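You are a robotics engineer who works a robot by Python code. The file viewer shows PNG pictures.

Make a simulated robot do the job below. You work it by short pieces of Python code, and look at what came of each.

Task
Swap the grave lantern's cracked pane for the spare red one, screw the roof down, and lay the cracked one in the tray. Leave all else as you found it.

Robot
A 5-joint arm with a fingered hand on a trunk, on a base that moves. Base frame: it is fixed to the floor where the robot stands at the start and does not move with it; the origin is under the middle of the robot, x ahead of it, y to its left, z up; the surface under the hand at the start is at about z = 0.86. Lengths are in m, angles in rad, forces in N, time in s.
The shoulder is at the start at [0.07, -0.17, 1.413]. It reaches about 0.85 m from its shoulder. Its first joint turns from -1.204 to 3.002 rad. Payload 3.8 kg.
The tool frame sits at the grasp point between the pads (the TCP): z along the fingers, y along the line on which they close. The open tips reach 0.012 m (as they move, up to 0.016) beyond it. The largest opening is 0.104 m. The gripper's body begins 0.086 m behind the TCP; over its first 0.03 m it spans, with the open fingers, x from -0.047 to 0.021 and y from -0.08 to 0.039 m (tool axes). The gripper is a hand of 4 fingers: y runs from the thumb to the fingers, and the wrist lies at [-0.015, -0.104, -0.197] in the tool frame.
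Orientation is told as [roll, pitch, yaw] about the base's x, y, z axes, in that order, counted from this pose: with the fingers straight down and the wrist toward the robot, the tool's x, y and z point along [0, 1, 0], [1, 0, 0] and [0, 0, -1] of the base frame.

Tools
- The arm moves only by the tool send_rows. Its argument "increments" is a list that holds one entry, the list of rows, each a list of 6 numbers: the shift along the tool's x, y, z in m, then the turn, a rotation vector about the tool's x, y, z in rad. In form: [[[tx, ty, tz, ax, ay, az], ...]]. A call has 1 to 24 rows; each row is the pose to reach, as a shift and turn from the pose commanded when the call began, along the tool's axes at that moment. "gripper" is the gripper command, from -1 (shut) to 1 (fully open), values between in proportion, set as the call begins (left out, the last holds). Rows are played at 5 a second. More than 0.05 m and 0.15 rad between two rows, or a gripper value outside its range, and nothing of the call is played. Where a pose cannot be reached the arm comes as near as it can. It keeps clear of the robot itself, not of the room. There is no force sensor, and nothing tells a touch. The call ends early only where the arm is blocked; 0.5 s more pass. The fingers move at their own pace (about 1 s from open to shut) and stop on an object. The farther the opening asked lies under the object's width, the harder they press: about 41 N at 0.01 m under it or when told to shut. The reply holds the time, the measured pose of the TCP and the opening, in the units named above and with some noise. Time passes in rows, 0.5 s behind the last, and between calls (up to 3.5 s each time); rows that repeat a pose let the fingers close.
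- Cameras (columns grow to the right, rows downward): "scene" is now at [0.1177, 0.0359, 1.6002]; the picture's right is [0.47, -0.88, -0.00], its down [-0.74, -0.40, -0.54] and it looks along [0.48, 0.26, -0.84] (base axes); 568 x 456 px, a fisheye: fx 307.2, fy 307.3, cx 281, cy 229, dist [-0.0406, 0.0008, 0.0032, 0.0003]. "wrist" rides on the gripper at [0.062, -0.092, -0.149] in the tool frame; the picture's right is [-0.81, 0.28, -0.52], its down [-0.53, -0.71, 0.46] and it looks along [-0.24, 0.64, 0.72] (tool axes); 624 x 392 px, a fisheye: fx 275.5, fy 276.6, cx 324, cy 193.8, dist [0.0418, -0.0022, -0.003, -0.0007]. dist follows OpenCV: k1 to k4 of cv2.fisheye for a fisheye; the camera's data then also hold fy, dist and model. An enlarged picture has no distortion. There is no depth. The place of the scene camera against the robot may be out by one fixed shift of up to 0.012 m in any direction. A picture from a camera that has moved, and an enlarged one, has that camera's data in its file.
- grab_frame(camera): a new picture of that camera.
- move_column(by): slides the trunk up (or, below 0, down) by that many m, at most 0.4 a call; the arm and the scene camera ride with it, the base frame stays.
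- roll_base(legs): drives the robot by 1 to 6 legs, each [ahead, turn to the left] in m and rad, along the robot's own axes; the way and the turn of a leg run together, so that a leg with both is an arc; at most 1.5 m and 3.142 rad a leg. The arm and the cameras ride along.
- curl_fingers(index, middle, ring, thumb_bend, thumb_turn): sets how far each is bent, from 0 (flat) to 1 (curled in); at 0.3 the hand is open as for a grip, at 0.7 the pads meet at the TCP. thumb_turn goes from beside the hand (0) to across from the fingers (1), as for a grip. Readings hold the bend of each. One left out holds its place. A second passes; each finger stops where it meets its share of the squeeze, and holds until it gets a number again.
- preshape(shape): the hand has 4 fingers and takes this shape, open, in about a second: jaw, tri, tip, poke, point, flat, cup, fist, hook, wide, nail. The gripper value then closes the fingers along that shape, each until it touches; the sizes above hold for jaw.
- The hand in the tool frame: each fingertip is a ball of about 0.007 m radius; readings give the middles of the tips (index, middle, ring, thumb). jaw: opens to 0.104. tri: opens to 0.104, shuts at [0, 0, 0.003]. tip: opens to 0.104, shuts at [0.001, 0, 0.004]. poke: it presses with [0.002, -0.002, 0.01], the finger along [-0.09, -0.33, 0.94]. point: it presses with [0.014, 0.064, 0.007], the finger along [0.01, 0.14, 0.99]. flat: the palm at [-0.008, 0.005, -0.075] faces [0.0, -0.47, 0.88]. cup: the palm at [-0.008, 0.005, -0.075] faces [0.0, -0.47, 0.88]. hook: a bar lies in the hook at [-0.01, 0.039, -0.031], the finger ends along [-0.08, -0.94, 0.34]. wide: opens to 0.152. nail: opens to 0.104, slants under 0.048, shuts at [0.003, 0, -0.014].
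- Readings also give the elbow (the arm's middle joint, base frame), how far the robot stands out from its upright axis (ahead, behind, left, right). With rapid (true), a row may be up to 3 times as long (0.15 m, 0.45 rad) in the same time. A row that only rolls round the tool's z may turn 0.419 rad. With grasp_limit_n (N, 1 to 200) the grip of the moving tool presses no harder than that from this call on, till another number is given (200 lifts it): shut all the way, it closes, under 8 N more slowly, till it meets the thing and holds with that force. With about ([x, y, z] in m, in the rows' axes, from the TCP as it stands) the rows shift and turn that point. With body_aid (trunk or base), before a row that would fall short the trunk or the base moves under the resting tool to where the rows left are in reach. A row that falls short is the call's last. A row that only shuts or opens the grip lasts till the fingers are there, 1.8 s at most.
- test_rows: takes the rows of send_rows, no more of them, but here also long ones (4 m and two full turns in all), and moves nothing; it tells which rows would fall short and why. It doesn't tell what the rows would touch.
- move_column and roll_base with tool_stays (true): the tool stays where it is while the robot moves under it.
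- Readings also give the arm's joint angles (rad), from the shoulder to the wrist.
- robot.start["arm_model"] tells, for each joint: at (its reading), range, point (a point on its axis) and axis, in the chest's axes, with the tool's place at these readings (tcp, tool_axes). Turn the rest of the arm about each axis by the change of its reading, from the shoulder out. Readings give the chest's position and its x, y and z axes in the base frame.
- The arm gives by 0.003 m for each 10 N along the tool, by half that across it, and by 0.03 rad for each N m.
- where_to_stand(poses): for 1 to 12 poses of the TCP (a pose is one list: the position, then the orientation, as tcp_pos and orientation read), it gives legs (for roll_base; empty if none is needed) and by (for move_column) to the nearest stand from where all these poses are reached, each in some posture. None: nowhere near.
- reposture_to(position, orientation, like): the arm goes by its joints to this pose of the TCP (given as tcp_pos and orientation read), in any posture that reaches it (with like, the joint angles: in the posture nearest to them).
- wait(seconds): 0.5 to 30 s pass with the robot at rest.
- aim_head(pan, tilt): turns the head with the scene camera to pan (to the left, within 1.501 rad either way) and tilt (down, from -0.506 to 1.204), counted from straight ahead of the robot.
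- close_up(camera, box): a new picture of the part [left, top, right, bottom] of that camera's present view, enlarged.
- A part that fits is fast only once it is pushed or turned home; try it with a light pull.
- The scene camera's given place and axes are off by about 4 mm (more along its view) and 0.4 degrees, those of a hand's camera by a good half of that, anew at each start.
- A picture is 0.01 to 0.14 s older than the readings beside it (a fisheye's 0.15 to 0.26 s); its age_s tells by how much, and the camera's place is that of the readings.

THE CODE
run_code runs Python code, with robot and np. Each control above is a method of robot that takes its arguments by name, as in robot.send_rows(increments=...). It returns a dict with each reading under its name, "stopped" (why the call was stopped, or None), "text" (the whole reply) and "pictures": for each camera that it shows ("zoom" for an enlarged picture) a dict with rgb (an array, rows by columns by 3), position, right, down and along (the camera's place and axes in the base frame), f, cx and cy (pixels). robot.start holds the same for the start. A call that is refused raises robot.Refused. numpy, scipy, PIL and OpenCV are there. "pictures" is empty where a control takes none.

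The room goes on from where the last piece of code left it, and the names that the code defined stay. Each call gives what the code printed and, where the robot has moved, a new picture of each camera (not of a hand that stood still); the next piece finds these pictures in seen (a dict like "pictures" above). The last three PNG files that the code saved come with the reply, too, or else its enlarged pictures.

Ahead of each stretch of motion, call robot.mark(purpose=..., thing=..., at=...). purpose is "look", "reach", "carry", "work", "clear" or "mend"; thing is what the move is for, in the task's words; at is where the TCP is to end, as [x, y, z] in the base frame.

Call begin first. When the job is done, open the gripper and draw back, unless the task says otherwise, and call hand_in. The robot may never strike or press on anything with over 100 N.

Request:
begin()

```text
The code runs in /workdir/runs/start0.
time_s: 0.0
tcp_pos: [0.4439, -0.432, 1.0281]
orientation: [0.001, -0.002, -0.002]
gripper_width: 0.1038
shape: jaw
bend: [0.3, 0.3, 0.3, 0.3, 0.97]
fingertips: [[0.006, 0.0583, 0.0028], [-0.011, 0.0592, 0.0041], [-0.0281, 0.059, 0.0], [-0.0009, -0.0586, 0.0018]]
joint angles: [-0.925, 1.925, 0.0, 1.827, 0.0, -0.257, 1.925]
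elbow: [0.1825, -0.4893, 1.4579]
trunk travel left (down, up): [-0.865, 0.075]
robot x, y, heading: [-0.0002, 0.0027, 0.0]
stands out: [0.52, 0.272, 0.309, 0.558]
chest position: [0.0004, -0.0004, 1.4121]
chest axes: [[1.0, 0.0, 0.0], [0.0, 1.0, 0.0003], [0.0, -0.0003, 1.0]]
head pan, tilt: [0.494, 1.0]
at 0 s; pictures: scene, wrist
```

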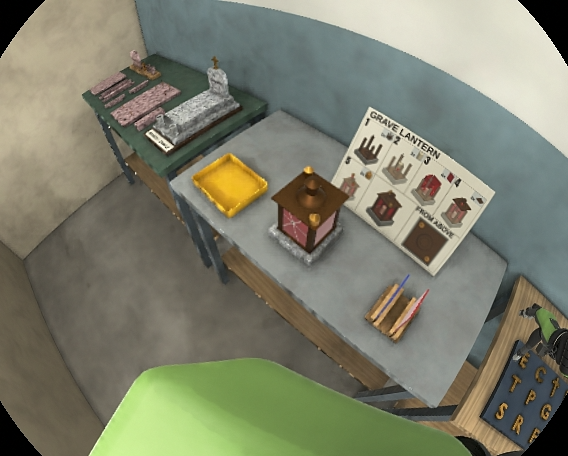

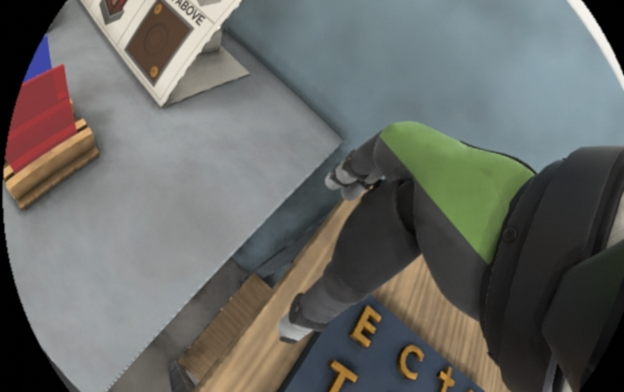

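```python
import numpy as np, cv2
from PIL import Image
print(robot.start.keys())
for k,v in robot.start.items():
    if k not in('pictures',): print(k, v)
for k,p in robot.start['pictures'].items():
    print(k,{a:b for a,b in p.items() if a!='rgb'})
def save(p,name):
    Image.fromarray(np.asarray(p['rgb']).astype(np.uint8)).save(name)
r=robot.close_up(camera='scene',box=[325,100,505,280]); z1=r['pictures']['zoom']; save(z1,'card.png')
r=robot.close_up(camera='scene',box=[255,155,365,275]); z2=r['pictures']['zoom']; save(z2,'lantern.png')
r=robot.close_up(camera='scene',box=[350,260,445,355]); z3=r['pictures']['zoom']; save(z3,'rack.png')
print({a:b for a,b in z1.items() if a!='rgb'}, z1['rgb'].shape)
```

```text
dict_keys(['stopped', 'text', 'time_s', 'tcp_pos', 'orientation', 'gripper_width', 'shape', 'bend', 'fingertips', 'joint angles', 'elbow', 'trunk travel left (down, up)', 'robot x, y, heading', 'stands out', 'chest position', 'chest axes', 'head pan, tilt', 'pictures', 'arm_model'])
stopped None
text time_s: 0.0
tcp_pos: [0.4439, -0.432, 1.0281]
orientation: [0.001, -0.002, -0.002]
gripper_width: 0.1038
shape: jaw
bend: [0.3, 0.3, 0.3, 0.3, 0.97]
fingertips: [[0.006, 0.0583, 0.0028], [-0.011, 0.0592, 0.0041], [-0.0281, 0.059, 0.0], [-0.0009, -0.0586, 0.0018]]
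joint angles: [-0.925, 1.925, 0.0, 1.827, 0.0, -0.257, 1.925]
elbow: [0.1825, -0.4893, 1.4579]
trunk travel left (down, up): [-0.865, 0.075]
robot x, y, heading: [-0.0002, 0.0027, 0.0]
stands out: [0.52, 0.272, 0.309, 0.558]
chest position: [0.0004, -0.0004, 1.4121]
chest axes: [[1.0, 0.0, 0.0], [0.0, 1.0, 0.0003], [0.0, -0.0003, 1.0]]
head pan, tilt: [0.494, 1.0]
time_s 0.0
tcp_pos [0.4439, -0.432, 1.0281]
orientation [0.001, -0.002, -0.002]
gripper_width 0.1038
shape jaw
bend [0.3, 0.3, 0.3, 0.3, 0.97]
fingertips [[0.006, 0.0583, 0.0028], [-0.011, 0.0592, 0.0041], [-0.0281, 0.059, 0.0], [-0.0009, -0.0586, 0.0018]]
joint angles [-0.925, 1.925, 0.0, 1.827, 0.0, -0.257, 1.925]
elbow [0.1825, -0.4893, 1.4579]
trunk travel left (down, up) [-0.865, 0.075]
robot x, y, heading [-0.0002, 0.0027, 0.0]
stands out [0.52, 0.272, 0.309, 0.558]
chest position [0.0004, -0.0004, 1.4121]
chest axes [[1.0, 0.0, 0.0], [0.0, 1.0, 0.0003], [0.0, -0.0003, 1.0]]
head pan, tilt [0.494, 1.0]
arm_model {'at': [-0.92485, 1.92457, 0.0, 1.82736, 0.0, -0.25656, 1.92457], 'range': [[-1.15192, 2.96706], [-0.40143, 2.56563], [0.0, 0.0], [0.03491, 2.51327], [0.0, 0.0], [-2.00713, 2.00713], [-3.00197, 3.00197]], 'point': [[0.0699, -0.1, 0.0001], [0.0699, -0.1692, 0.0001], [0.0981, -0.2647, 0.0214], [0.1817, -0.4877, 0.0473], [0.2406, -0.493, -0.0276], [0.3393, -0.4471, -0.1867], [0.3724, -0.4472, -0.2306]], 'axis': [[0.0, -1.0, 0.0003], [-0.6019, 0.0002, 0.7985], [0.0, 0.0, 0.0], [0.7491, 0.3466, 0.5646], [0.0, 0.0, 0.0], [0.7491, 0.3466, 0.5646], [0.6019, -0.0003, -0.7985]], 'slides': [False, False, False, False, False, False, False], 'tcp': [0.4438, -0.4322, -0.3839], 'tool_axes': [[0.0001, 1.0, -0.0003], [1.0, -0.0001, 0.0002], [0.0002, -0.0003, -1.0]]}
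scene {'position': array([0.1177, 0.0359, 1.6002]), 'right': array([ 4.742e-01, -8.804e-01, -3.000e-04]), 'down': array([-0.741 , -0.399 , -0.5401]), 'along': array([ 0.4754,  0.2563, -0.8416]), 'f': 307.2, 'cx': 281.0, 'cy': 229.0, 'fy': 307.3, 'dist': array([-0.0406,  0.0008,  0.0032,  0.0003]), 'model': 'fisheye', 'age_s': 0.209}
wrist {'position': array([ 0.3522, -0.3703,  1.1782]), 'right': array([ 0.2735, -0.8106,  0.5178]), 'down': array([-0.7135, -0.532 , -0.456 ]), 'along': array([ 0.645 , -0.2448, -0.7239]), 'f': 275.5, 'cx': 324.0, 'cy': 193.8, 'fy': 276.6, 'dist': array([ 0.0418, -0.0022, -0.003 , -0.0007]), 'model': 'fisheye', 'age_s': 0.162}
{'position': array([0.1177, 0.0359, 1.6002]), 'right': array([ 4.742e-01, -8.804e-01, -3.000e-04]), 'down': array([-0.741 , -0.399 , -0.5401]), 'along': array([ 0.4754,  0.2563, -0.8416]), 'f': 649.9, 'cx': -94.6, 'cy': 405.2, 'age_s': 0.209} (568, 568, 3)
at 0 s; pictures: card.png, lantern.png, rack.png
```

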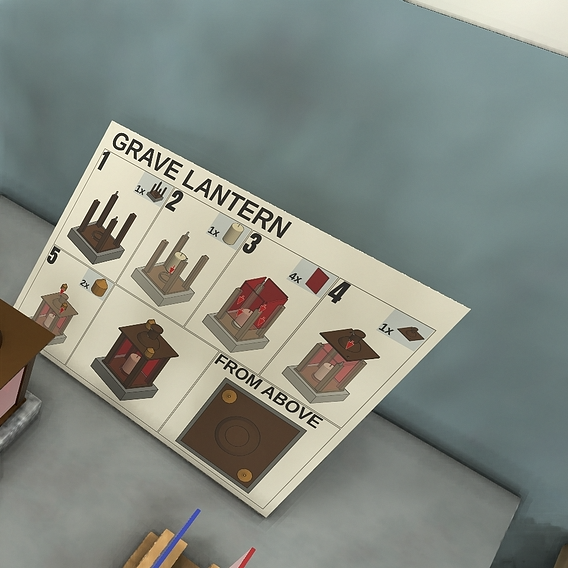

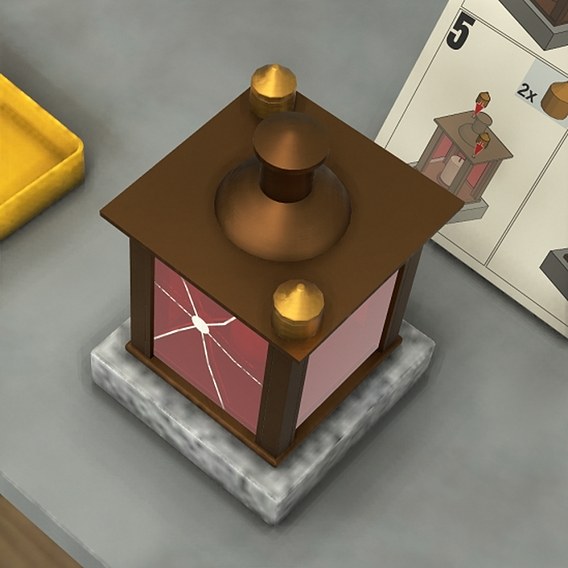

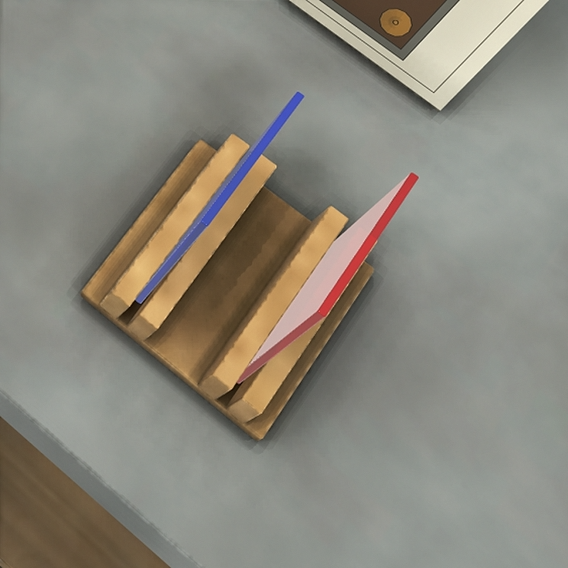

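```python
def zoom(cam,box,name):
    r=robot.close_up(camera=cam,box=[float(b) for b in box]); z=r['pictures']['zoom']; save(z,name); return z
a=zoom('scene',[345,120,425,200],'c1.png')
b=zoom('scene',[405,150,490,235],'c2.png')
c=zoom('scene',[330,160,410,240],'c3.png')
```

```text
at 0 s; pictures: c1.png, c2.png, c3.png
```

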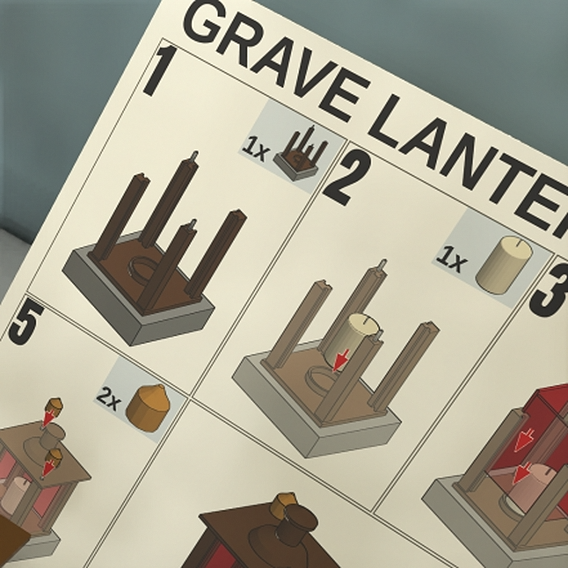

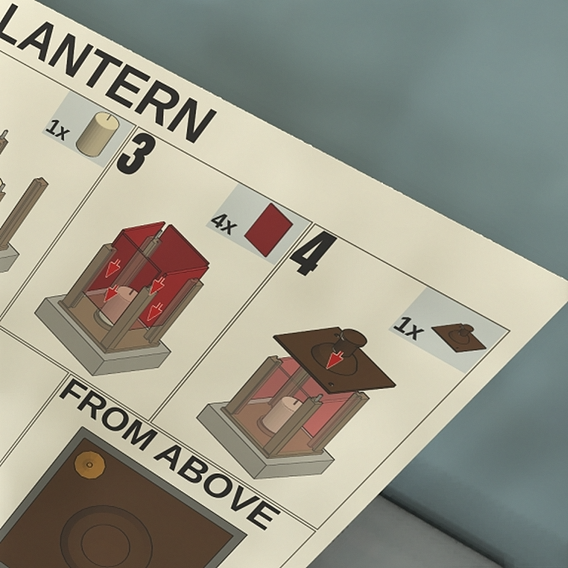

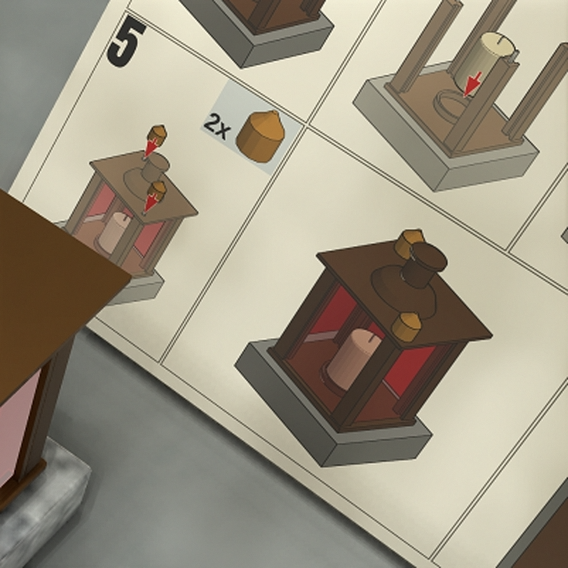

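```python
from scipy.spatial.transform import Rotation as Rot
from scipy.optimize import least_squares
np.set_printoptions(precision=4,suppress=True,linewidth=160)
def camR(p): 
    M=np.array([p['right'],p['down'],p['along']],float).T
    U,_,Vt=np.linalg.svd(M); return U@Vt
def ray(p,u,v):
    fx=p['f']; fy=p.get('fy',fx)
    x=(u-p['cx'])/fx; y=(v-p['cy'])/fy
    if p.get('model')=='fisheye':
        td=np.hypot(x,y); k=p['dist']; t=td
        for _ in range(30):
            f=t*(1+k[0]*t**2+k[1]*t**4+k[2]*t**6+k[3]*t**8)-td
            t-=f/(1+3*k[0]*t**2+5*k[1]*t**4+7*k[2]*t**6+9*k[3]*t**8)
        d=np.array([np.sin(t)*x/max(td,1e-9),np.sin(t)*y/max(td,1e-9),np.cos(t)])
    else:
        d=np.array([x,y,1.]); d/=np.linalg.norm(d)
    return np.array(p['position'],float),camR(p)@d
def proj(p,X):
    X=np.atleast_2d(np.array(X,float)); c=(X-np.array(p['position']))@camR(p)
    fx=p['f']; fy=p.get('fy',fx)
    if p.get('model')=='fisheye':
        rr=np.hypot(c[:,0],c[:,1]); t=np.arctan2(rr,c[:,2]); k=p['dist']
        td=t*(1+k[0]*t**2+k[1]*t**4+k[2]*t**6+k[3]*t**8)
        o=np.c_[p['cx']+fx*td*c[:,0]/rr,p['cy']+fy*td*c[:,1]/rr]
    else: o=np.c_[p['cx']+fx*c[:,0]/c[:,2],p['cy']+fy*c[:,1]/c[:,2]]
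    return o if len(o)>1 else o[0]
def onz(p,u,v,z):
    o,d=ray(p,u,v); return o+d*(z-o[2])/d[2]
def tri(obs):
    A=np.zeros((3,3)); b=np.zeros(3); rs=[]
    for p,u,v in obs:
        o,d=ray(p,u,v); M=np.eye(3)-np.outer(d,d); A+=M; b+=M@o; rs.append((o,M))
    X=np.linalg.solve(A,b); return X,[round(float(np.linalg.norm(M@(X-o))),4) for o,M in rs]
S0=robot.start['pictures']['scene']; W0=robot.start['pictures']['wrist']
w1=zoom('wrist',[0,20,200,220],'w1.png')
w2=zoom('wrist',[200,40,400,240],'w2.png')
s4=zoom('scene',[420,220,540,340],'s4.png')
```

```text
at 0 s; pictures: w1.png, w2.png, s4.png
```

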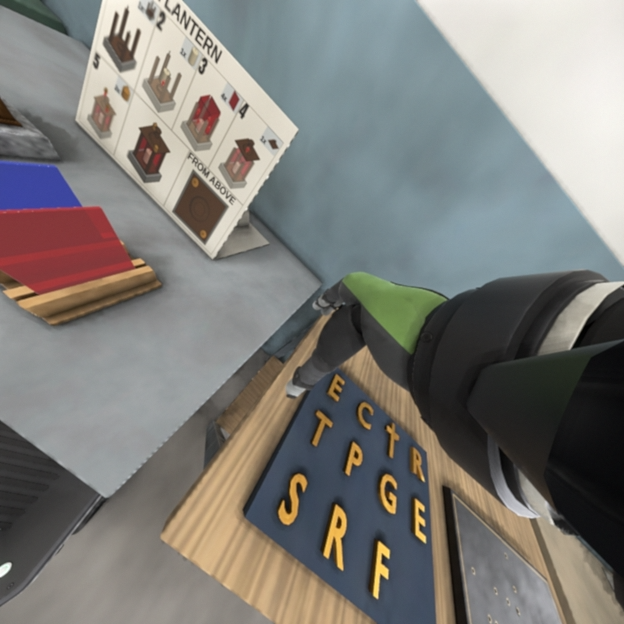

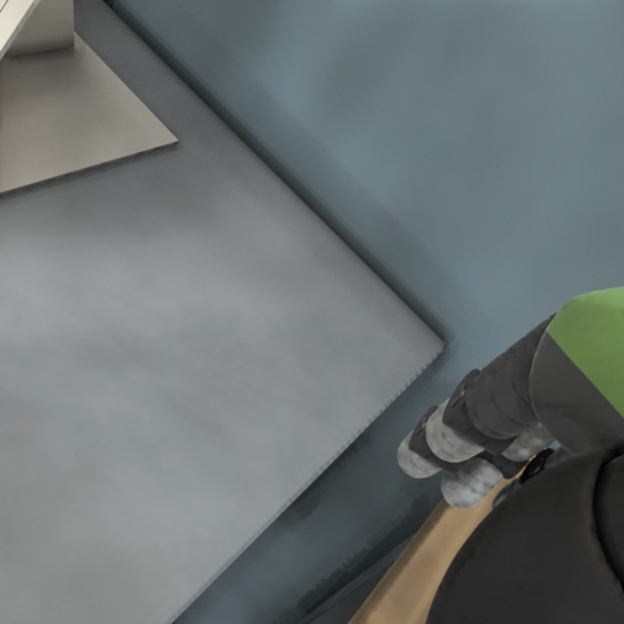

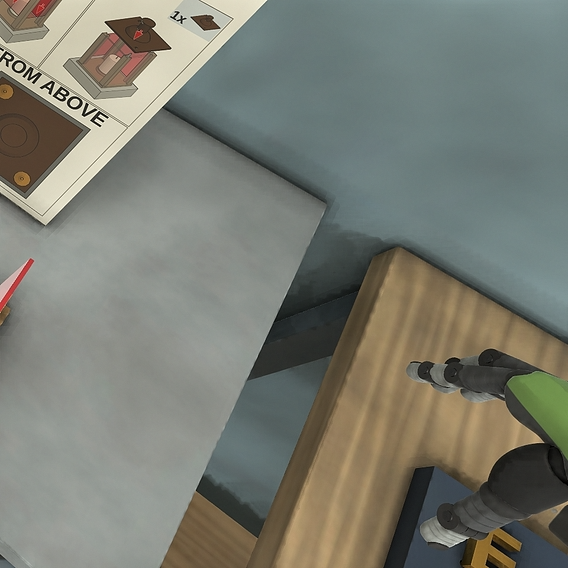

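```python
print('table far right corner',tri([(s4,327,205),(w2,444,344)]))
print('card bottom right',tri([(s4,45,224),(w1,214,259)]))
print('card top right',tri([(z1,470,309),(w1,298,129)]))
print('table near right',tri([(S0,433,407),(w1,106,498)]))
print('red top far',tri([(z3,415,175),(w1,101,207)]))
print('rack far right top',tri([(z3,374,267),(w1,160,282)]))
print('rack near right',tri([(z3,261,438),(w1,53,323)]))
print('wood near left', onz(S0,455,421,0.86))
```

```text
table far right corner (array([ 0.7724, -0.4728,  0.8641]), [0.0006, 0.0006])
card bottom right (array([ 0.5999, -0.2001,  0.8651]), [0.0008, 0.0008])
card top right (array([ 0.7367, -0.2432,  1.1273]), [0.0001, 0.0001])
table near right (array([ 0.2493, -0.3329,  0.8499]), [0.003, 0.003])
red top far (array([ 0.4764, -0.1565,  0.9916]), [0.0, 0.0])
rack far right top (array([ 0.4834, -0.1857,  0.8736]), [0.0004, 0.0004])
rack near right (array([ 0.371 , -0.1572,  0.8683]), [0.0003, 0.0003])
wood near left [ 0.2321 -0.4096  0.86  ]
at 0 s; pictures: none, as the robot has not moved
```

```python
def big(p,name,scale=2,marks=None,crop=None):
    im=np.asarray(p['rgb']).astype(np.uint8).copy()
    x0=y0=0
    if crop is not None:
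        x0,y0,x1,y1=crop; im=im[y0:y1,x0:x1]
    im=cv2.resize(im,None,fx=scale,fy=scale,interpolation=cv2.INTER_CUBIC)
    if marks is not None:
        for X in marks:
            u,v=proj(p,X); cv2.circle(im,(int(round((u-x0+.5)*scale-.5)),int(round((v-y0+.5)*scale-.5))),2,(0,255,0),-1)
    Image.fromarray(im).save(name)
L1=zoom('scene',[268,162,352,246],'l1.png')
L2=zoom('scene',[265,190,349,274],'l2.png')
T1=zoom('scene',[180,140,280,230],'t1.png')
big(L1,'l1.png');big(L2,'l2.png')
```

```text
at 0 s; pictures: t1.png, l1.png, l2.png
```

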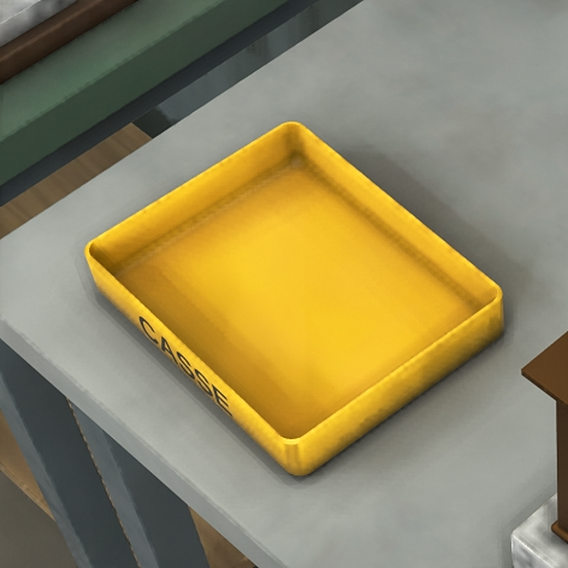

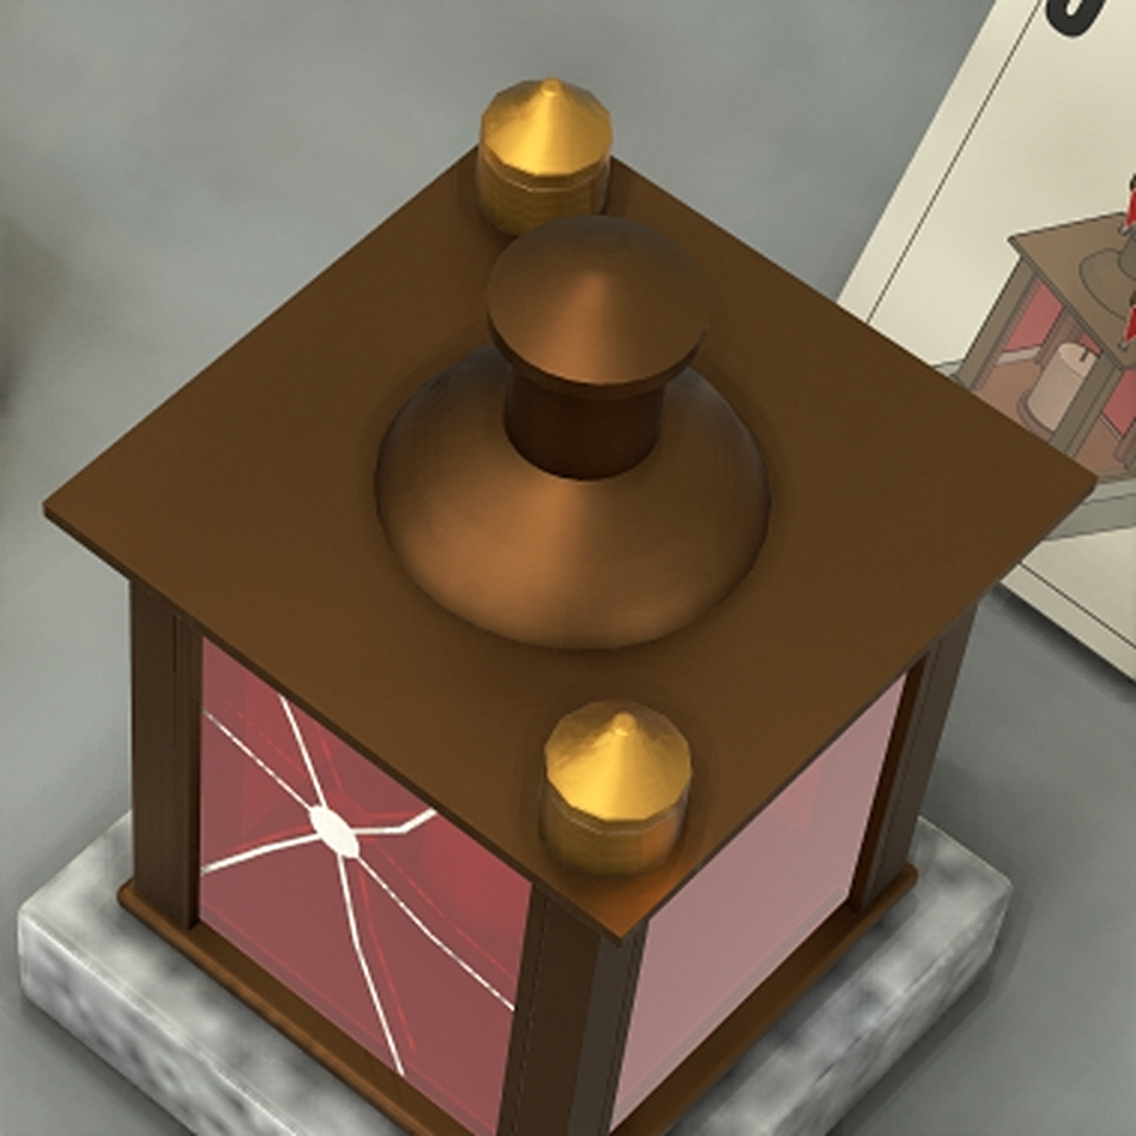

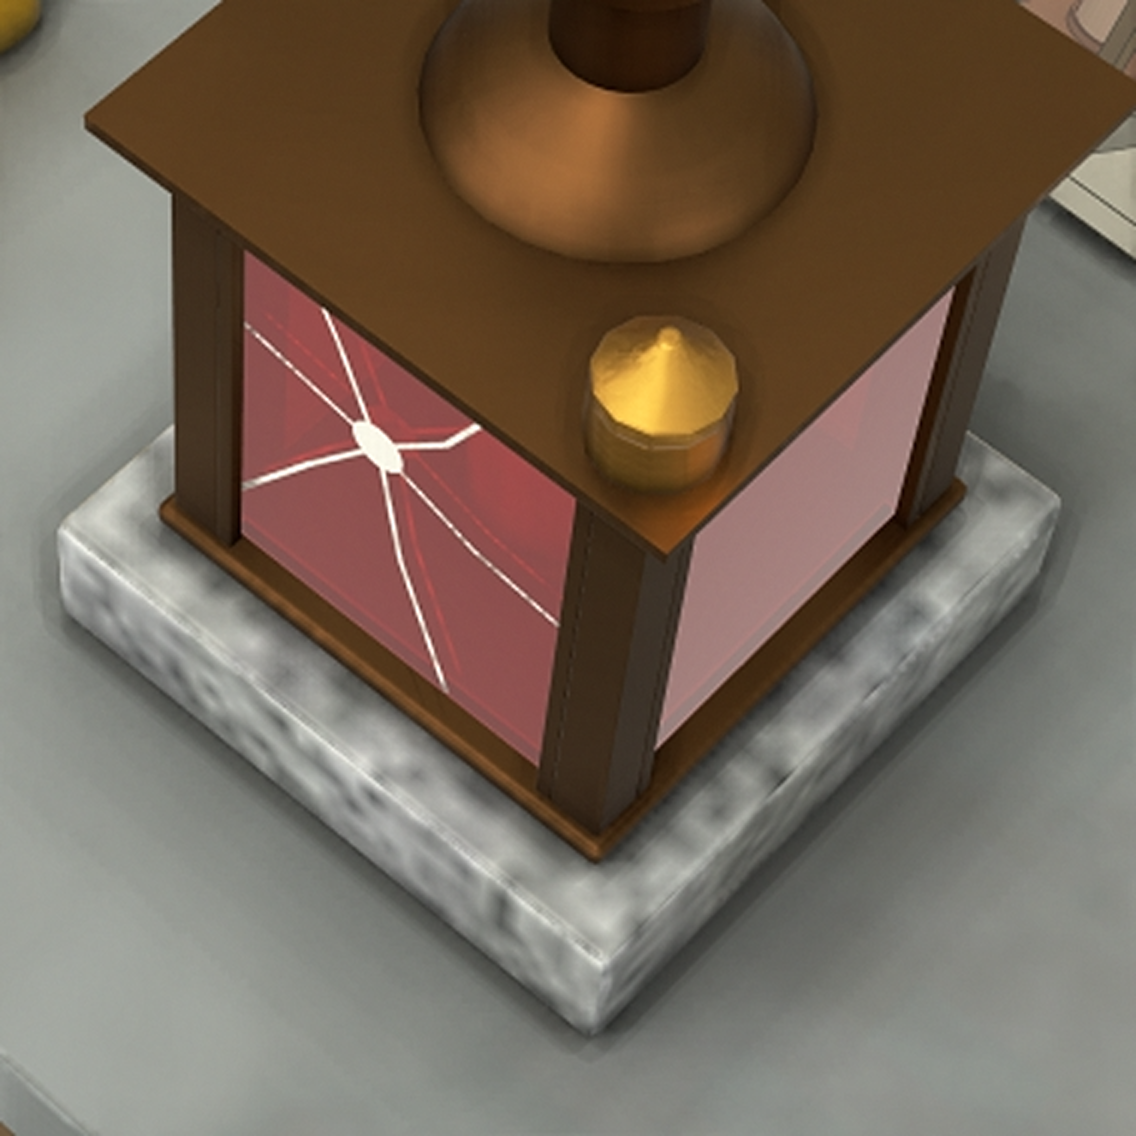

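```python
ZT=0.863
def h(u,v): return ((u+.5)/2-.5,(v+.5)/2-.5)
def lp(c,yaw,a,b,z): 
    return np.array([c[0]+a*np.cos(yaw)-b*np.sin(yaw),c[1]+a*np.sin(yaw)+b*np.cos(yaw),z])
def res(x):
    cx,cy,yaw,a,hs,b,hp,rr,zr,d,zn,zk=x; c=(cx,cy); o=[]
    O=[(L2,lp(c,yaw,-a,-a,ZT),(593,1040)),(L2,lp(c,yaw,-a,a,ZT),(60,612)),(L2,lp(c,yaw,-a,a,hs),(57,527)),(L2,lp(c,yaw,-a,-a,hs),(604,962)),(L2,lp(c,yaw,a,-a,hs),(1062,498)),
       (L2,lp(c,yaw,-b,b,hp),(160,503)),(L2,lp(c,yaw,-b,-b,hp),(597,850)),(L2,lp(c,yaw,b,-b,hp),(967,484)),
       (L1,lp(c,yaw,-rr,rr,zr),(43,503)),(L1,lp(c,yaw,-rr,-rr,zr),(620,934)),(L1,lp(c,yaw,rr,-rr,zr),(1097,480)),
       (L1,lp(c,yaw,-d,-d,zn),(624,720)),(L1,lp(c,yaw,d,d,zn),(550,85)),(L1,lp(c,yaw,0,0,zk),(601,272))]
    for p,X,uv in O: o+=list(proj(p,X)-np.array(h(*uv)))
    return np.array(o)
s=least_squares(res,[0.5,0.13,-0.2,0.07,0.89,0.055,0.895,0.06,1.02,0.045,1.05,1.07]); print(s.x, np.round(s.fun,1))
LAN=s.x
cx,cy,yaw,a,hs,b,hp,rr,zr,d,zn,zk=s.x
print('nuts',lp((cx,cy),yaw,-d,-d,zn),lp((cx,cy),yaw,d,d,zn))
print('nut dia', np.linalg.norm(onz(L1,*h(545,770),zn-0.01)-onz(L1,*h(692,770),zn-0.01)))
print('knob dia', np.linalg.norm(onz(L1,*h(486,300),zk-0.008)-onz(L1,*h(708,305),zk-0.008)))
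print('neck dia', np.linalg.norm(onz(L1,*h(505,420),zr+0.018)-onz(L1,*h(661,425),zr+0.018)))
print('dome dia', np.linalg.norm(onz(L1,*h(376,490),zr)-onz(L1,*h(770,500),zr)))
print('tray', [onz(T1,u,v,ZT+0.03) for u,v in [(85,248),(293,120),(503,291),(292,442)]], onz(T1,298,477,ZT))
print('table', [onz(S0,u,v,ZT) for u,v in [(170,181),(279,110),(507,261),(433,407)]])
print('card', onz(z1,267,519,ZT), onz(S0,331,181,ZT))
print('red near top',onz(z3,324,314,0.9916),'blue',onz(z3,301,94,0.9916),onz(z3,205,224,0.9916))
```

```text
[ 0.5524  0.1885 -0.259   0.0737  0.8968  0.0587  0.9037  0.0674  1.0313  0.0507  1.0606  1.0899] [-1.   0.3  1.8 -0.5  0.7 -0.8  0.3  1.4  0.9 -0.1  0.4  0.7  0.6  0.3  0.  -0.8 -0.   0.4 -0.5  0.9 -0.9 -1.6 -0.8  0.   0.1 -0.1 -0.9 -0.1]
nuts [0.4904 0.1525 1.0606] [0.6144 0.2245 1.0606]
nut dia 0.02447961436328816
knob dia 0.03770696446287656
neck dia 0.027571506119899614
dome dia 0.07103249067496892
tray [array([0.5565, 0.5975, 0.893 ]), array([0.7036, 0.5495, 0.893 ]), array([0.6439, 0.3652, 0.893 ]), array([0.4968, 0.4124, 0.893 ])] [0.4944 0.4122 0.863 ]
table [array([0.5259, 0.6836, 0.863 ]), array([1.0412, 0.5429, 0.863 ]), array([ 0.7817, -0.4688,  0.863 ]), array([ 0.2492, -0.3243,  0.863 ])]
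card [ 0.5976 -0.203   0.863 ] [0.7734 0.2054 0.863 ]
red near top [ 0.3922 -0.1351  0.9916] blue [ 0.4918 -0.099   0.9916] [ 0.4069 -0.0769  0.9916]
at 0 s; pictures: none, as the robot has not moved
```

```python
AM=robot.start['arm_model']
at=np.array(AM['at']); PT=np.array(AM['point']); AX=np.array(AM['axis']); RG=np.array(AM['range'])
JI=[0,1,3,5,6]
R0=np.array([[0,1,0],[1,0,0],[0,0,-1.]]).T
TA=np.array(AM['tool_axes']).T
def rv(ax,a):
    ax=ax/np.linalg.norm(ax); K=np.array([[0,-ax[2],ax[1]],[ax[2],0,-ax[0]],[-ax[1],ax[0],0]])
    return np.eye(3)+np.sin(a)*K+(1-np.cos(a))*K@K
def fk(q5,full=False):
    R=np.eye(3); t=np.zeros(3); pts=[]; axs=[]
    for k,j in enumerate(JI):
        pts.append(R@PT[j]+t); axs.append(R@AX[j])
        Rj=rv(AX[j],q5[k]-at[j]); tj=PT[j]-Rj@PT[j]
        t=R@tj+t; R=R@Rj
    p=R@np.array(AM['tcp'])+t; Rt=R@TA
    return (p,Rt,pts,axs) if full else (p,Rt)
def oriR(o): return Rot.from_euler('xyz',o).as_matrix()@R0
def Rori(R): return Rot.from_matrix(R@R0.T).as_euler('xyz')
def Rz(a): return rv(np.array([0,0,1.]),a)
LO=RG[JI,0]; HI=RG[JI,1]
p,R,pts,axs=fk(np.zeros(5),True); print(p,R,np.array(pts),np.array(axs),sep='\n')
def ik6(P,R,q0,h0,base=(0,0,0),hlim=(0.55,1.487)):
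    Rb=Rz(base[2]); Pb=Rb.T@(np.array(P)-np.array([base[0],base[1],0])); Rr=Rb.T@R
    def f(x):
        p,Rt=fk(x[:5]); p=p+np.array([0,0,x[5]])
        return np.r_[p-Pb,0.2*Rot.from_matrix(Rt@Rr.T).as_rotvec()]
    x0=np.clip(np.r_[q0,h0],np.r_[LO,hlim[0]]+1e-6,np.r_[HI,hlim[1]]-1e-6)
    s=least_squares(f,x0,bounds=(np.r_[LO,hlim[0]],np.r_[HI,hlim[1]]),max_nfev=60)
    return s.x,np.linalg.norm(s.fun[:3]),np.linalg.norm(s.fun[3:])/0.2
print(ik6([0.4439,-0.432,1.0281],oriR([0,0,0]),at[JI],1.41))
print(robot.test_rows(increments=[[[0,0,0,0,0,0.3],[0,0,0,0,0,0.6],[0,0,0,0,0,0.0],[0,0,0,0,0,-0.3],[0,0,0,0,0,-0.6]]])['text'])
```

```text
[ 0.0346 -0.1544 -0.8433]
[[ 0.      0.7986 -0.6019]
 [ 1.     -0.0002 -0.0002]
 [-0.0002 -0.6019 -0.7986]]
[[ 0.0699 -0.1     0.0001]
 [ 0.0699 -0.1692  0.0001]
 [ 0.0996 -0.1693 -0.3394]
 [ 0.07   -0.1694 -0.6229]
 [ 0.0699 -0.1694 -0.6779]]
[[ 0.     -1.      0.0003]
 [-0.9999 -0.      0.    ]
 [ 0.     -1.      0.0003]
 [ 0.     -1.      0.0003]
 [-0.0001 -0.0002 -0.9999]]
(array([-0.9249,  1.9254,  1.8275, -0.2564,  1.9255,  1.4119]), np.float64(6.672346730183203e-08), np.float64(1.750488691602204e-07))
would fall short: row 1, 2, 3, 4, 5 (row 1: the arm can't take that pose from this posture; short by 0.002 m and 0.209 rad; no clear posture reaches the last pose from here; with body_aid the robot looks for a place from which the rows are in reach)
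fingertips at the last pose, as now bent (base frame): [[0.488, -0.395, 1.025], [0.499, -0.408, 1.024], [0.508, -0.422, 1.028], [0.395, -0.466, 1.026]]
at 0 s; pictures: scene, wrist
```

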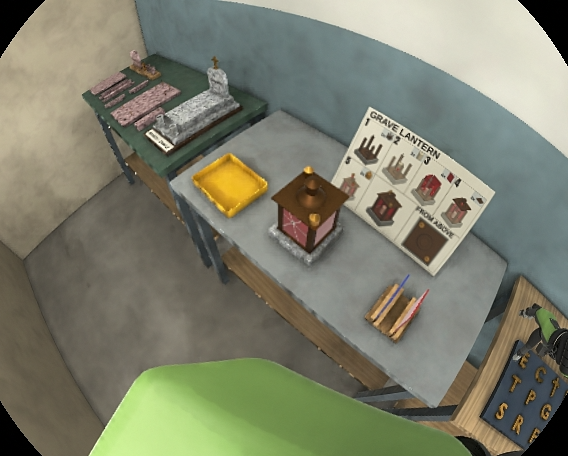

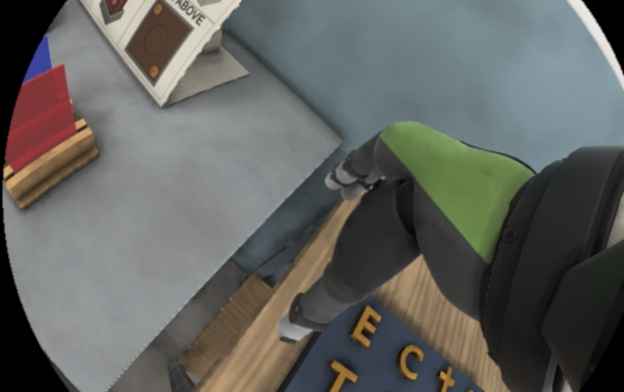

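```python
P0=np.array([0.4439,-0.432,1.0281])
for a in [0.02,0.05,0.1,0.15,0.3,-0.05,-0.1,-0.15,-0.3]:
    R=oriR([0,0,0])@rv(np.array([0,0,1.]),a)
    x,e1,e2=ik6(P0,R,at[JI],1.412,hlim=(0.5,2))
    o=[]
    for dh in [1e-4,0.03,0.05]:
        x2,e3,e4=ik6(P0,R,at[JI],1.412,hlim=(1.412-dh,1.412+dh)); o.append((round(e3,3),round(e4,3)))
    t=robot.test_rows(increments=[[[0,0,0,0,0,a]]])['text'].split('\n')[0]
    print(a,x,round(e2,3),np.array(o).ravel(),t)
for dz in [0.03,0.06,0.1,-0.03,-0.06,-0.1]:
    print(dz,robot.test_rows(increments=[[[0,0,dz,0,0,0]]])['text'].split('\n')[0])
```

```text
0.02 [-0.9296  1.9308  1.8334 -0.2751  1.9469  1.4124] 0.0 [0.    0.001 0.    0.    0.    0.   ] every row is in reach
0.05 [-0.9372  1.9398  1.8417 -0.3029  1.98    1.4132] 0.0 [0.001 0.002 0.    0.    0.    0.   ] every row is in reach
0.1 [-0.9519  1.9575  1.8546 -0.3484  2.0383  1.4146] 0.0 [0.001 0.005 0.    0.    0.    0.   ] every row is in reach
0.15 [-0.9694  1.9787  1.866  -0.393   2.1006  1.4163] 0.0 [0.002 0.009 0.    0.    0.    0.   ] would fall short: row 1 (row 1: the arm can't take that pose from this posture; short by 0.002 m and 0.052 rad; no clear posture reaches the last pose from here; with body_aid the robot looks for a place from which the rows are in reach)
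0.3 [-1.0444  2.0654  1.8862 -0.5185  2.3165  1.425 ] 0.0 [0.005 0.029 0.    0.    0.    0.   ] would fall short: row 1 (row 1: the arm can't take that pose from this posture; short by 0.002 m and 0.209 rad; no clear posture reaches the last pose from here; with body_aid the robot looks for a place from which the rows are in reach)
-0.05 [-0.9148  1.9139  1.8123 -0.2093  1.8742  1.4107] 0.0 [0.001 0.002 0.    0.    0.    0.   ] every row is in reach
-0.1 [-0.9064  1.9052  1.7963 -0.1615  1.826   1.4095] 0.0 [0.002 0.003 0.    0.    0.    0.   ] every row is in reach
-0.15 [-0.8996  1.8991  1.7796 -0.1133  1.7805  1.4082] 0.0 [0.003 0.005 0.    0.    0.    0.   ] would fall short: row 1 (row 1: the arm can't take that pose from this posture; short by 0.002 m and 0.052 rad; no clear posture reaches the last pose from here; with body_aid the robot looks for a place from which the rows are in reach)
-0.3 [-0.8862  1.8939  1.7267  0.0331  1.6572  1.4034] 0.0 [0.006 0.01  0.    0.    0.    0.   ] would fall short: row 1 (row 1: the arm can't take that pose from this posture; short by 0.002 m and 0.209 rad; no clear posture reaches the last pose from here; with body_aid the robot looks for a place from which the rows are in reach)
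0.03 would fall short: row 1 (row 1: the arm can't take that pose from this posture; short by 0.029 m and 0.0 rad; no clear posture reaches the last pose from here; with body_aid the robot looks for a place from which the rows are in reach)
0.06 would fall short: row 1 (row 1: the arm can't take that pose from this posture; short by 0.059 m and 0.0 rad; no clear posture reaches the last pose from here; with body_aid the robot looks for a place from which the rows are in reach)
0.1 would fall short: row 1 (row 1: the arm can't take that pose from this posture; short by 0.099 m and 0.0 rad; the last pose is in reach with the trunk moved by -0.1 m; with body_aid the robot looks for a place from which the rows are in reach)
-0.03 would fall short: row 1 (row 1: the arm can't take that pose from this posture; short by 0.03 m and 0.0 rad; no clear posture reaches the last pose from here; it does with the base -0.2 m ahead and 0.0 to the left and the trunk moved by -0.15; it does with the tool turned by [0.367, 0.367, 0.0] rad about the base axes; with body_aid the robot looks for a place from which the rows are in reach)
-0.06 would fall short: row 1 (row 1: the arm can't take that pose from this posture; short by 0.06 m and 0.0 rad; no clear posture reaches the last pose from here; with body_aid the robot looks for a place from which the rows are in reach)
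-0.1 would fall short: row 1 (row 1: the arm can't take that pose from this posture; short by 0.1 m and 0.0 rad; no clear posture reaches the last pose from here; with body_aid the robot looks for a place from which the rows are in reach)
at 0 s; pictures: scene, wrist
```

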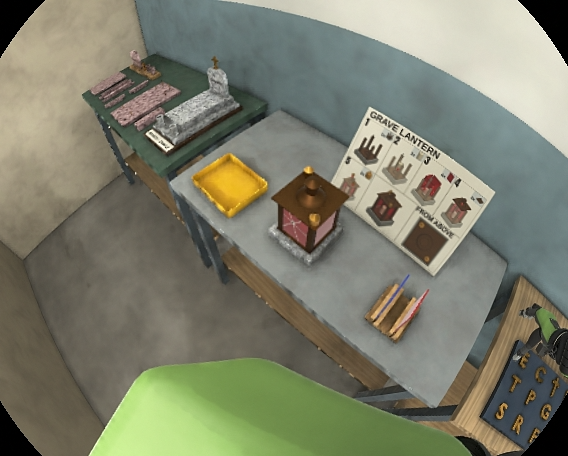

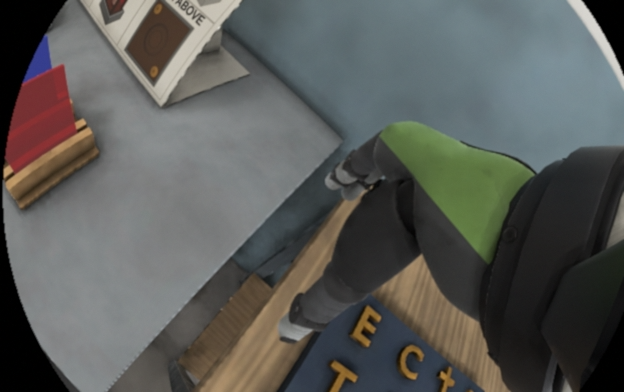

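```python
import time
_p0,_R0,_pts,_axs=fk(np.zeros(5),True)
ZP=np.array(_pts); ZA=np.array([a/np.linalg.norm(a) for a in _axs]); ZT0=_p0.copy(); 
U,_,Vt=np.linalg.svd(_R0); ZR0=U@Vt
def rvb(ax,a):
    K=np.array([[0,-ax[2],ax[1]],[ax[2],0,-ax[0]],[-ax[1],ax[0],0]])
    return np.eye(3)+np.sin(a)[:,None,None]*K+(1-np.cos(a))[:,None,None]*(K@K)
def fkb(Q):
    N=len(Q); R=np.tile(np.eye(3),(N,1,1)); t=np.zeros((N,3)); pts=[];axs=[]
    for k in range(5):
        pts.append(R@ZP[k]+t); axs.append(R@ZA[k])
        Rj=rvb(ZA[k],Q[:,k]); tj=ZP[k]-Rj@ZP[k]
        t=np.einsum('nij,nj->ni',R,tj)+t; R=R@Rj
    return R@ZT0+t,R@ZR0,np.stack(pts,1),np.stack(axs,1)
def ikb(Q,P,Rt,wt=(1,1,10),it=12):
    # position hard; orientation error in the target tool axes, weighted
    Q=Q.copy(); wt=np.array(wt,float)
    for _ in range(it):
        p,R,pts,axs=fkb(Q)
        ep=P-p; eo=Rot.from_matrix(Rt@R.transpose(0,2,1)).as_rotvec()
        eo_t=np.einsum('nji,nj->ni',Rt,eo)
        Jp=np.cross(axs,p[:,None,:]-pts).transpose(0,2,1); Jo=np.einsum('nji,nkj->nik',Rt,axs)
        J=np.concatenate([Jp*300,Jo*wt[None,:,None]],1); e=np.concatenate([ep*300,eo_t*wt],1)
        dq=np.linalg.solve(J.transpose(0,2,1)@J+1e-3*np.eye(5),np.einsum('nji,nj->ni',J,e)[...,None])[...,0]
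        m=np.abs(dq).max(1,keepdims=True); dq*=np.minimum(1,0.3/np.maximum(m,1e-9))
        Q=np.clip(Q+dq,LO+0.02,HI-0.02)
    p,R,pts,axs=fkb(Q)
    eo=np.einsum('nji,nj->ni',Rt,Rot.from_matrix(Rt@R.transpose(0,2,1)).as_rotvec())
    return Q,np.linalg.norm(P-p,axis=1),eo
# sample the poses with the fingers straight down
rng=np.random.default_rng(0); N=60000
Q=rng.uniform(LO,HI,(N,5))
for _ in range(25):
    p,R,pts,axs=fkb(Q); z=R[:,:,2]; e=np.array([0,0,-1.])-z
    J=np.cross(axs[:,3:],z[:,None,:]).transpose(0,2,1)
    dq=np.linalg.solve(J.transpose(0,2,1)@J+1e-3*np.eye(2),np.einsum('nji,nj->ni',J,e)[...,None])[...,0]
    Q[:,3:]=np.clip(Q[:,3:]+np.clip(dq,-.5,.5),LO[3:],HI[3:])
p,R,pts,axs=fkb(Q); ok=(R[:,2,2]<-0.99999)&(p[:,2]>-0.45)&(p[:,2]<0.1)&(np.hypot(p[:,0],p[:,1])>0.38)&(p[:,0]>-0.1)
QS=Q[ok]; PS=p[ok]; RS=R[ok]; print(ok.sum())
t0=time.time(); steps=np.radians(np.arange(7.5,75.1,7.5)); DEV={}
for sg in (1,-1):
    q=QS.copy()
    for k,a in enumerate(steps):
        q,ep,eo=ikb(q,PS,Rz(sg*a)@RS,it=6)
        DEV[sg*(k+1)]=np.where((ep<0.001)&(np.abs(eo[:,2])<0.03),np.hypot(eo[:,0],eo[:,1]),9)
DEV[0]=np.zeros(len(QS)); D=np.stack([DEV[k] for k in range(-10,11)],1); print(time.time()-t0)
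YS=np.arctan2(RS[:,1,1],RS[:,0,1])
for tol in (0.02,0.04,0.07):
    good=D<tol; up=np.cumprod(good[:,11:],1).sum(1); dn=np.cumprod(good[:,9::-1],1).sum(1); tot=(up+dn)*7.5
    print('tol',tol,np.percentile(tot,[50,90,99,100]))
    for i in np.argsort(-tot)[:14]: print(tot[i],-dn[i]*7.5,up[i]*7.5,PS[i],round(np.degrees(YS[i])),QS[i])
```

```text
4347
3.146364450454712
tol 0.02 [ 0.  15.  30.  37.5]
37.5 0.0 37.5 [ 0.1684 -0.7884  0.0469] -92 [ 1.4584  1.4563  0.999  -1.9198  0.1862]
37.5 0.0 37.5 [ 0.1362 -0.8119  0.0279] -101 [ 1.3883  1.5162  0.9036 -1.8415  0.3058]
37.5 -7.5 30.0 [ 0.4072 -0.5705 -0.442 ] -164 [ 0.7221  0.6506  0.5924 -1.887   2.285 ]
37.5 -30.0 7.5 [ 0.0469 -0.7966  0.0504] -93 [ 1.5763  1.6305  0.9738 -1.8988 -0.0093]
37.5 -30.0 7.5 [ 0.1012 -0.8236  0.0211] -81 [ 1.6655  1.5345  0.8218 -1.7565 -0.1577]
37.5 -22.5 15.0 [ 0.2488 -0.3799 -0.4327] -69 [-0.6884  0.8647  2.3739 -1.6312  1.7872]
37.5 0.0 37.5 [ 0.4097 -0.2692 -0.3292] 2 [-0.9073  2.2933  2.3655 -0.7673  2.2668]
30.0 -22.5 7.5 [ 0.4622 -0.3971 -0.2455] 108 [-0.9794  2.3783  1.2123  1.3353  0.6945]
30.0 -30.0 0.0 [-0.0161 -0.8875 -0.1204] -94 [ 1.6315  1.7156  0.2891 -1.208  -0.1001]
30.0 -22.5 7.5 [ 0.141  -0.8513 -0.019 ] -78 [ 1.6602  1.484   0.6353 -1.5737 -0.1484]
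30.0 -30.0 0.0 [ 0.1658 -0.8519 -0.0297] -70 [ 1.7388  1.4474  0.568  -1.5331 -0.2794]
30.0 -22.5 7.5 [ 0.1032 -0.8943 -0.1263] -88 [ 1.5842  1.5469  0.2473 -1.173  -0.0223]
30.0 -22.5 7.5 [ 0.1774 -0.8734 -0.0741] -77 [ 1.6385  1.4421  0.4183 -1.3553 -0.1118]
30.0 -7.5 22.5 [ 0.2428 -0.7679  0.0588] -68 [ 1.6592  1.2986  0.9561 -1.91   -0.1418]
tol 0.04 [ 0.  30.  52.5 75. ]
75.0 -60.0 15.0 [ 0.2617 -0.2762 -0.438 ] 40 [-1.069   1.5211  2.2441 -0.2741  0.9244]
75.0 -7.5 67.5 [ 0.2808 -0.3049 -0.4455] -20 [-0.7515  0.8103  2.3713 -1.092   1.0757]
60.0 -7.5 52.5 [ 0.1101 -0.7948  0.0426] -111 [ 1.3066  1.5726  0.9761 -1.9512  0.4487]
60.0 -45.0 15.0 [ 0.2676 -0.2781 -0.4336] 27 [-1.0241  1.4061  2.3063 -0.459   1.02  ]
60.0 -7.5 52.5 [ 0.039  -0.8341  0.0006] -126 [ 1.2035  1.664   0.7061 -1.768   0.6359]
60.0 -7.5 52.5 [ 0.16   -0.7842  0.0459] -101 [ 1.3682  1.4848  1.0268 -1.9625  0.3396]
52.5 -7.5 45.0 [ 0.0252 -0.8003  0.0431] -127 [ 1.2181  1.7117  0.8719 -1.9396  0.6043]
52.5 -7.5 45.0 [ 0.0096 -0.8401 -0.0035] -126 [ 1.2252  1.7011  0.6526 -1.7116  0.592 ]
52.5 -7.5 45.0 [ 0.1364 -0.885  -0.1167] -109 [ 1.2617  1.476   0.3634 -1.327   0.5273]
52.5 -7.5 45.0 [-0.0955 -0.8086  0.0196] -146 [ 1.1184  1.8655  0.5661 -1.7807  0.7681]
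52.5 -45.0 7.5 [ 0.0247 -0.8231  0.0202] -90 [ 1.6295  1.6556  0.8362 -1.7588 -0.0975]
52.5 -45.0 7.5 [-0.0701 -0.815   0.0161] -102 [ 1.5881  1.8052  0.8132 -1.7347 -0.0282]
52.5 -45.0 7.5 [ 0.2937 -0.3208 -0.4426] 11 [-0.9573  1.3581  2.2283 -0.5438  1.2087]
52.5 -7.5 45.0 [ 0.0149 -0.8723 -0.068 ] -124 [ 1.2215  1.6571  0.4193 -1.466   0.6022]
tol 0.07 [ 7.5 45.  67.5 97.5]
97.5 -52.5 45.0 [ 0.2676 -0.2781 -0.4336] 27 [-1.0241  1.4061  2.3063 -0.459   1.02  ]
97.5 -60.0 37.5 [ 0.2921 -0.2923 -0.4295] 28 [-1.0006  1.5179  2.2437 -0.3831  1.11  ]
97.5 -67.5 30.0 [ 0.3038 -0.3397 -0.4496] 14 [-0.9634  1.4201  2.1332 -0.4099  1.2159]
82.5 -75.0 7.5 [ 0.293  -0.3145 -0.4441] 38 [-1.0325  1.5824  2.1005 -0.1464  1.0194]
82.5 -60.0 22.5 [ 0.2617 -0.2762 -0.438 ] 40 [-1.069   1.5211  2.2441 -0.2741  0.9244]
82.5 -15.0 67.5 [ 0.2808 -0.3049 -0.4455] -20 [-0.7515  0.8103  2.3713 -1.092   1.0757]
82.5 -75.0 7.5 [ 0.265  -0.2942 -0.4452] 58 [-1.1154  1.6949  2.0958  0.0146  0.8112]
82.5 -75.0 7.5 [ 0.2769 -0.2738 -0.4269] 62 [-1.09    1.7914  2.1511 -0.0037  0.8475]
82.5 -15.0 67.5 [ 0.2824 -0.2967 -0.4408] -21 [-0.7257  0.7612  2.3962 -1.1399  1.0307]
82.5 -75.0 7.5 [ 0.2978 -0.3232 -0.4459] 37 [-1.0243  1.5772  2.0759 -0.1376  1.042 ]
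82.5 -75.0 7.5 [ 0.282  -0.2799 -0.4289] 54 [-1.0688  1.7239  2.1604 -0.073   0.9108]
82.5 -7.5 75.0 [ 0.2672 -0.2744 -0.4338] -14 [-0.7864  0.7521  2.4526 -1.0886  0.931 ]
75.0 -7.5 67.5 [ 0.0939 -0.8821 -0.1339] -124 [ 1.1401  1.5113  0.3039 -1.3498  0.7649]
75.0 -67.5 7.5 [-0.0147 -0.8139  0.0157] -87 [ 1.7167  1.706   0.8627 -1.7823 -0.2419]
at 0 s; pictures: none, as the robot has not moved
```

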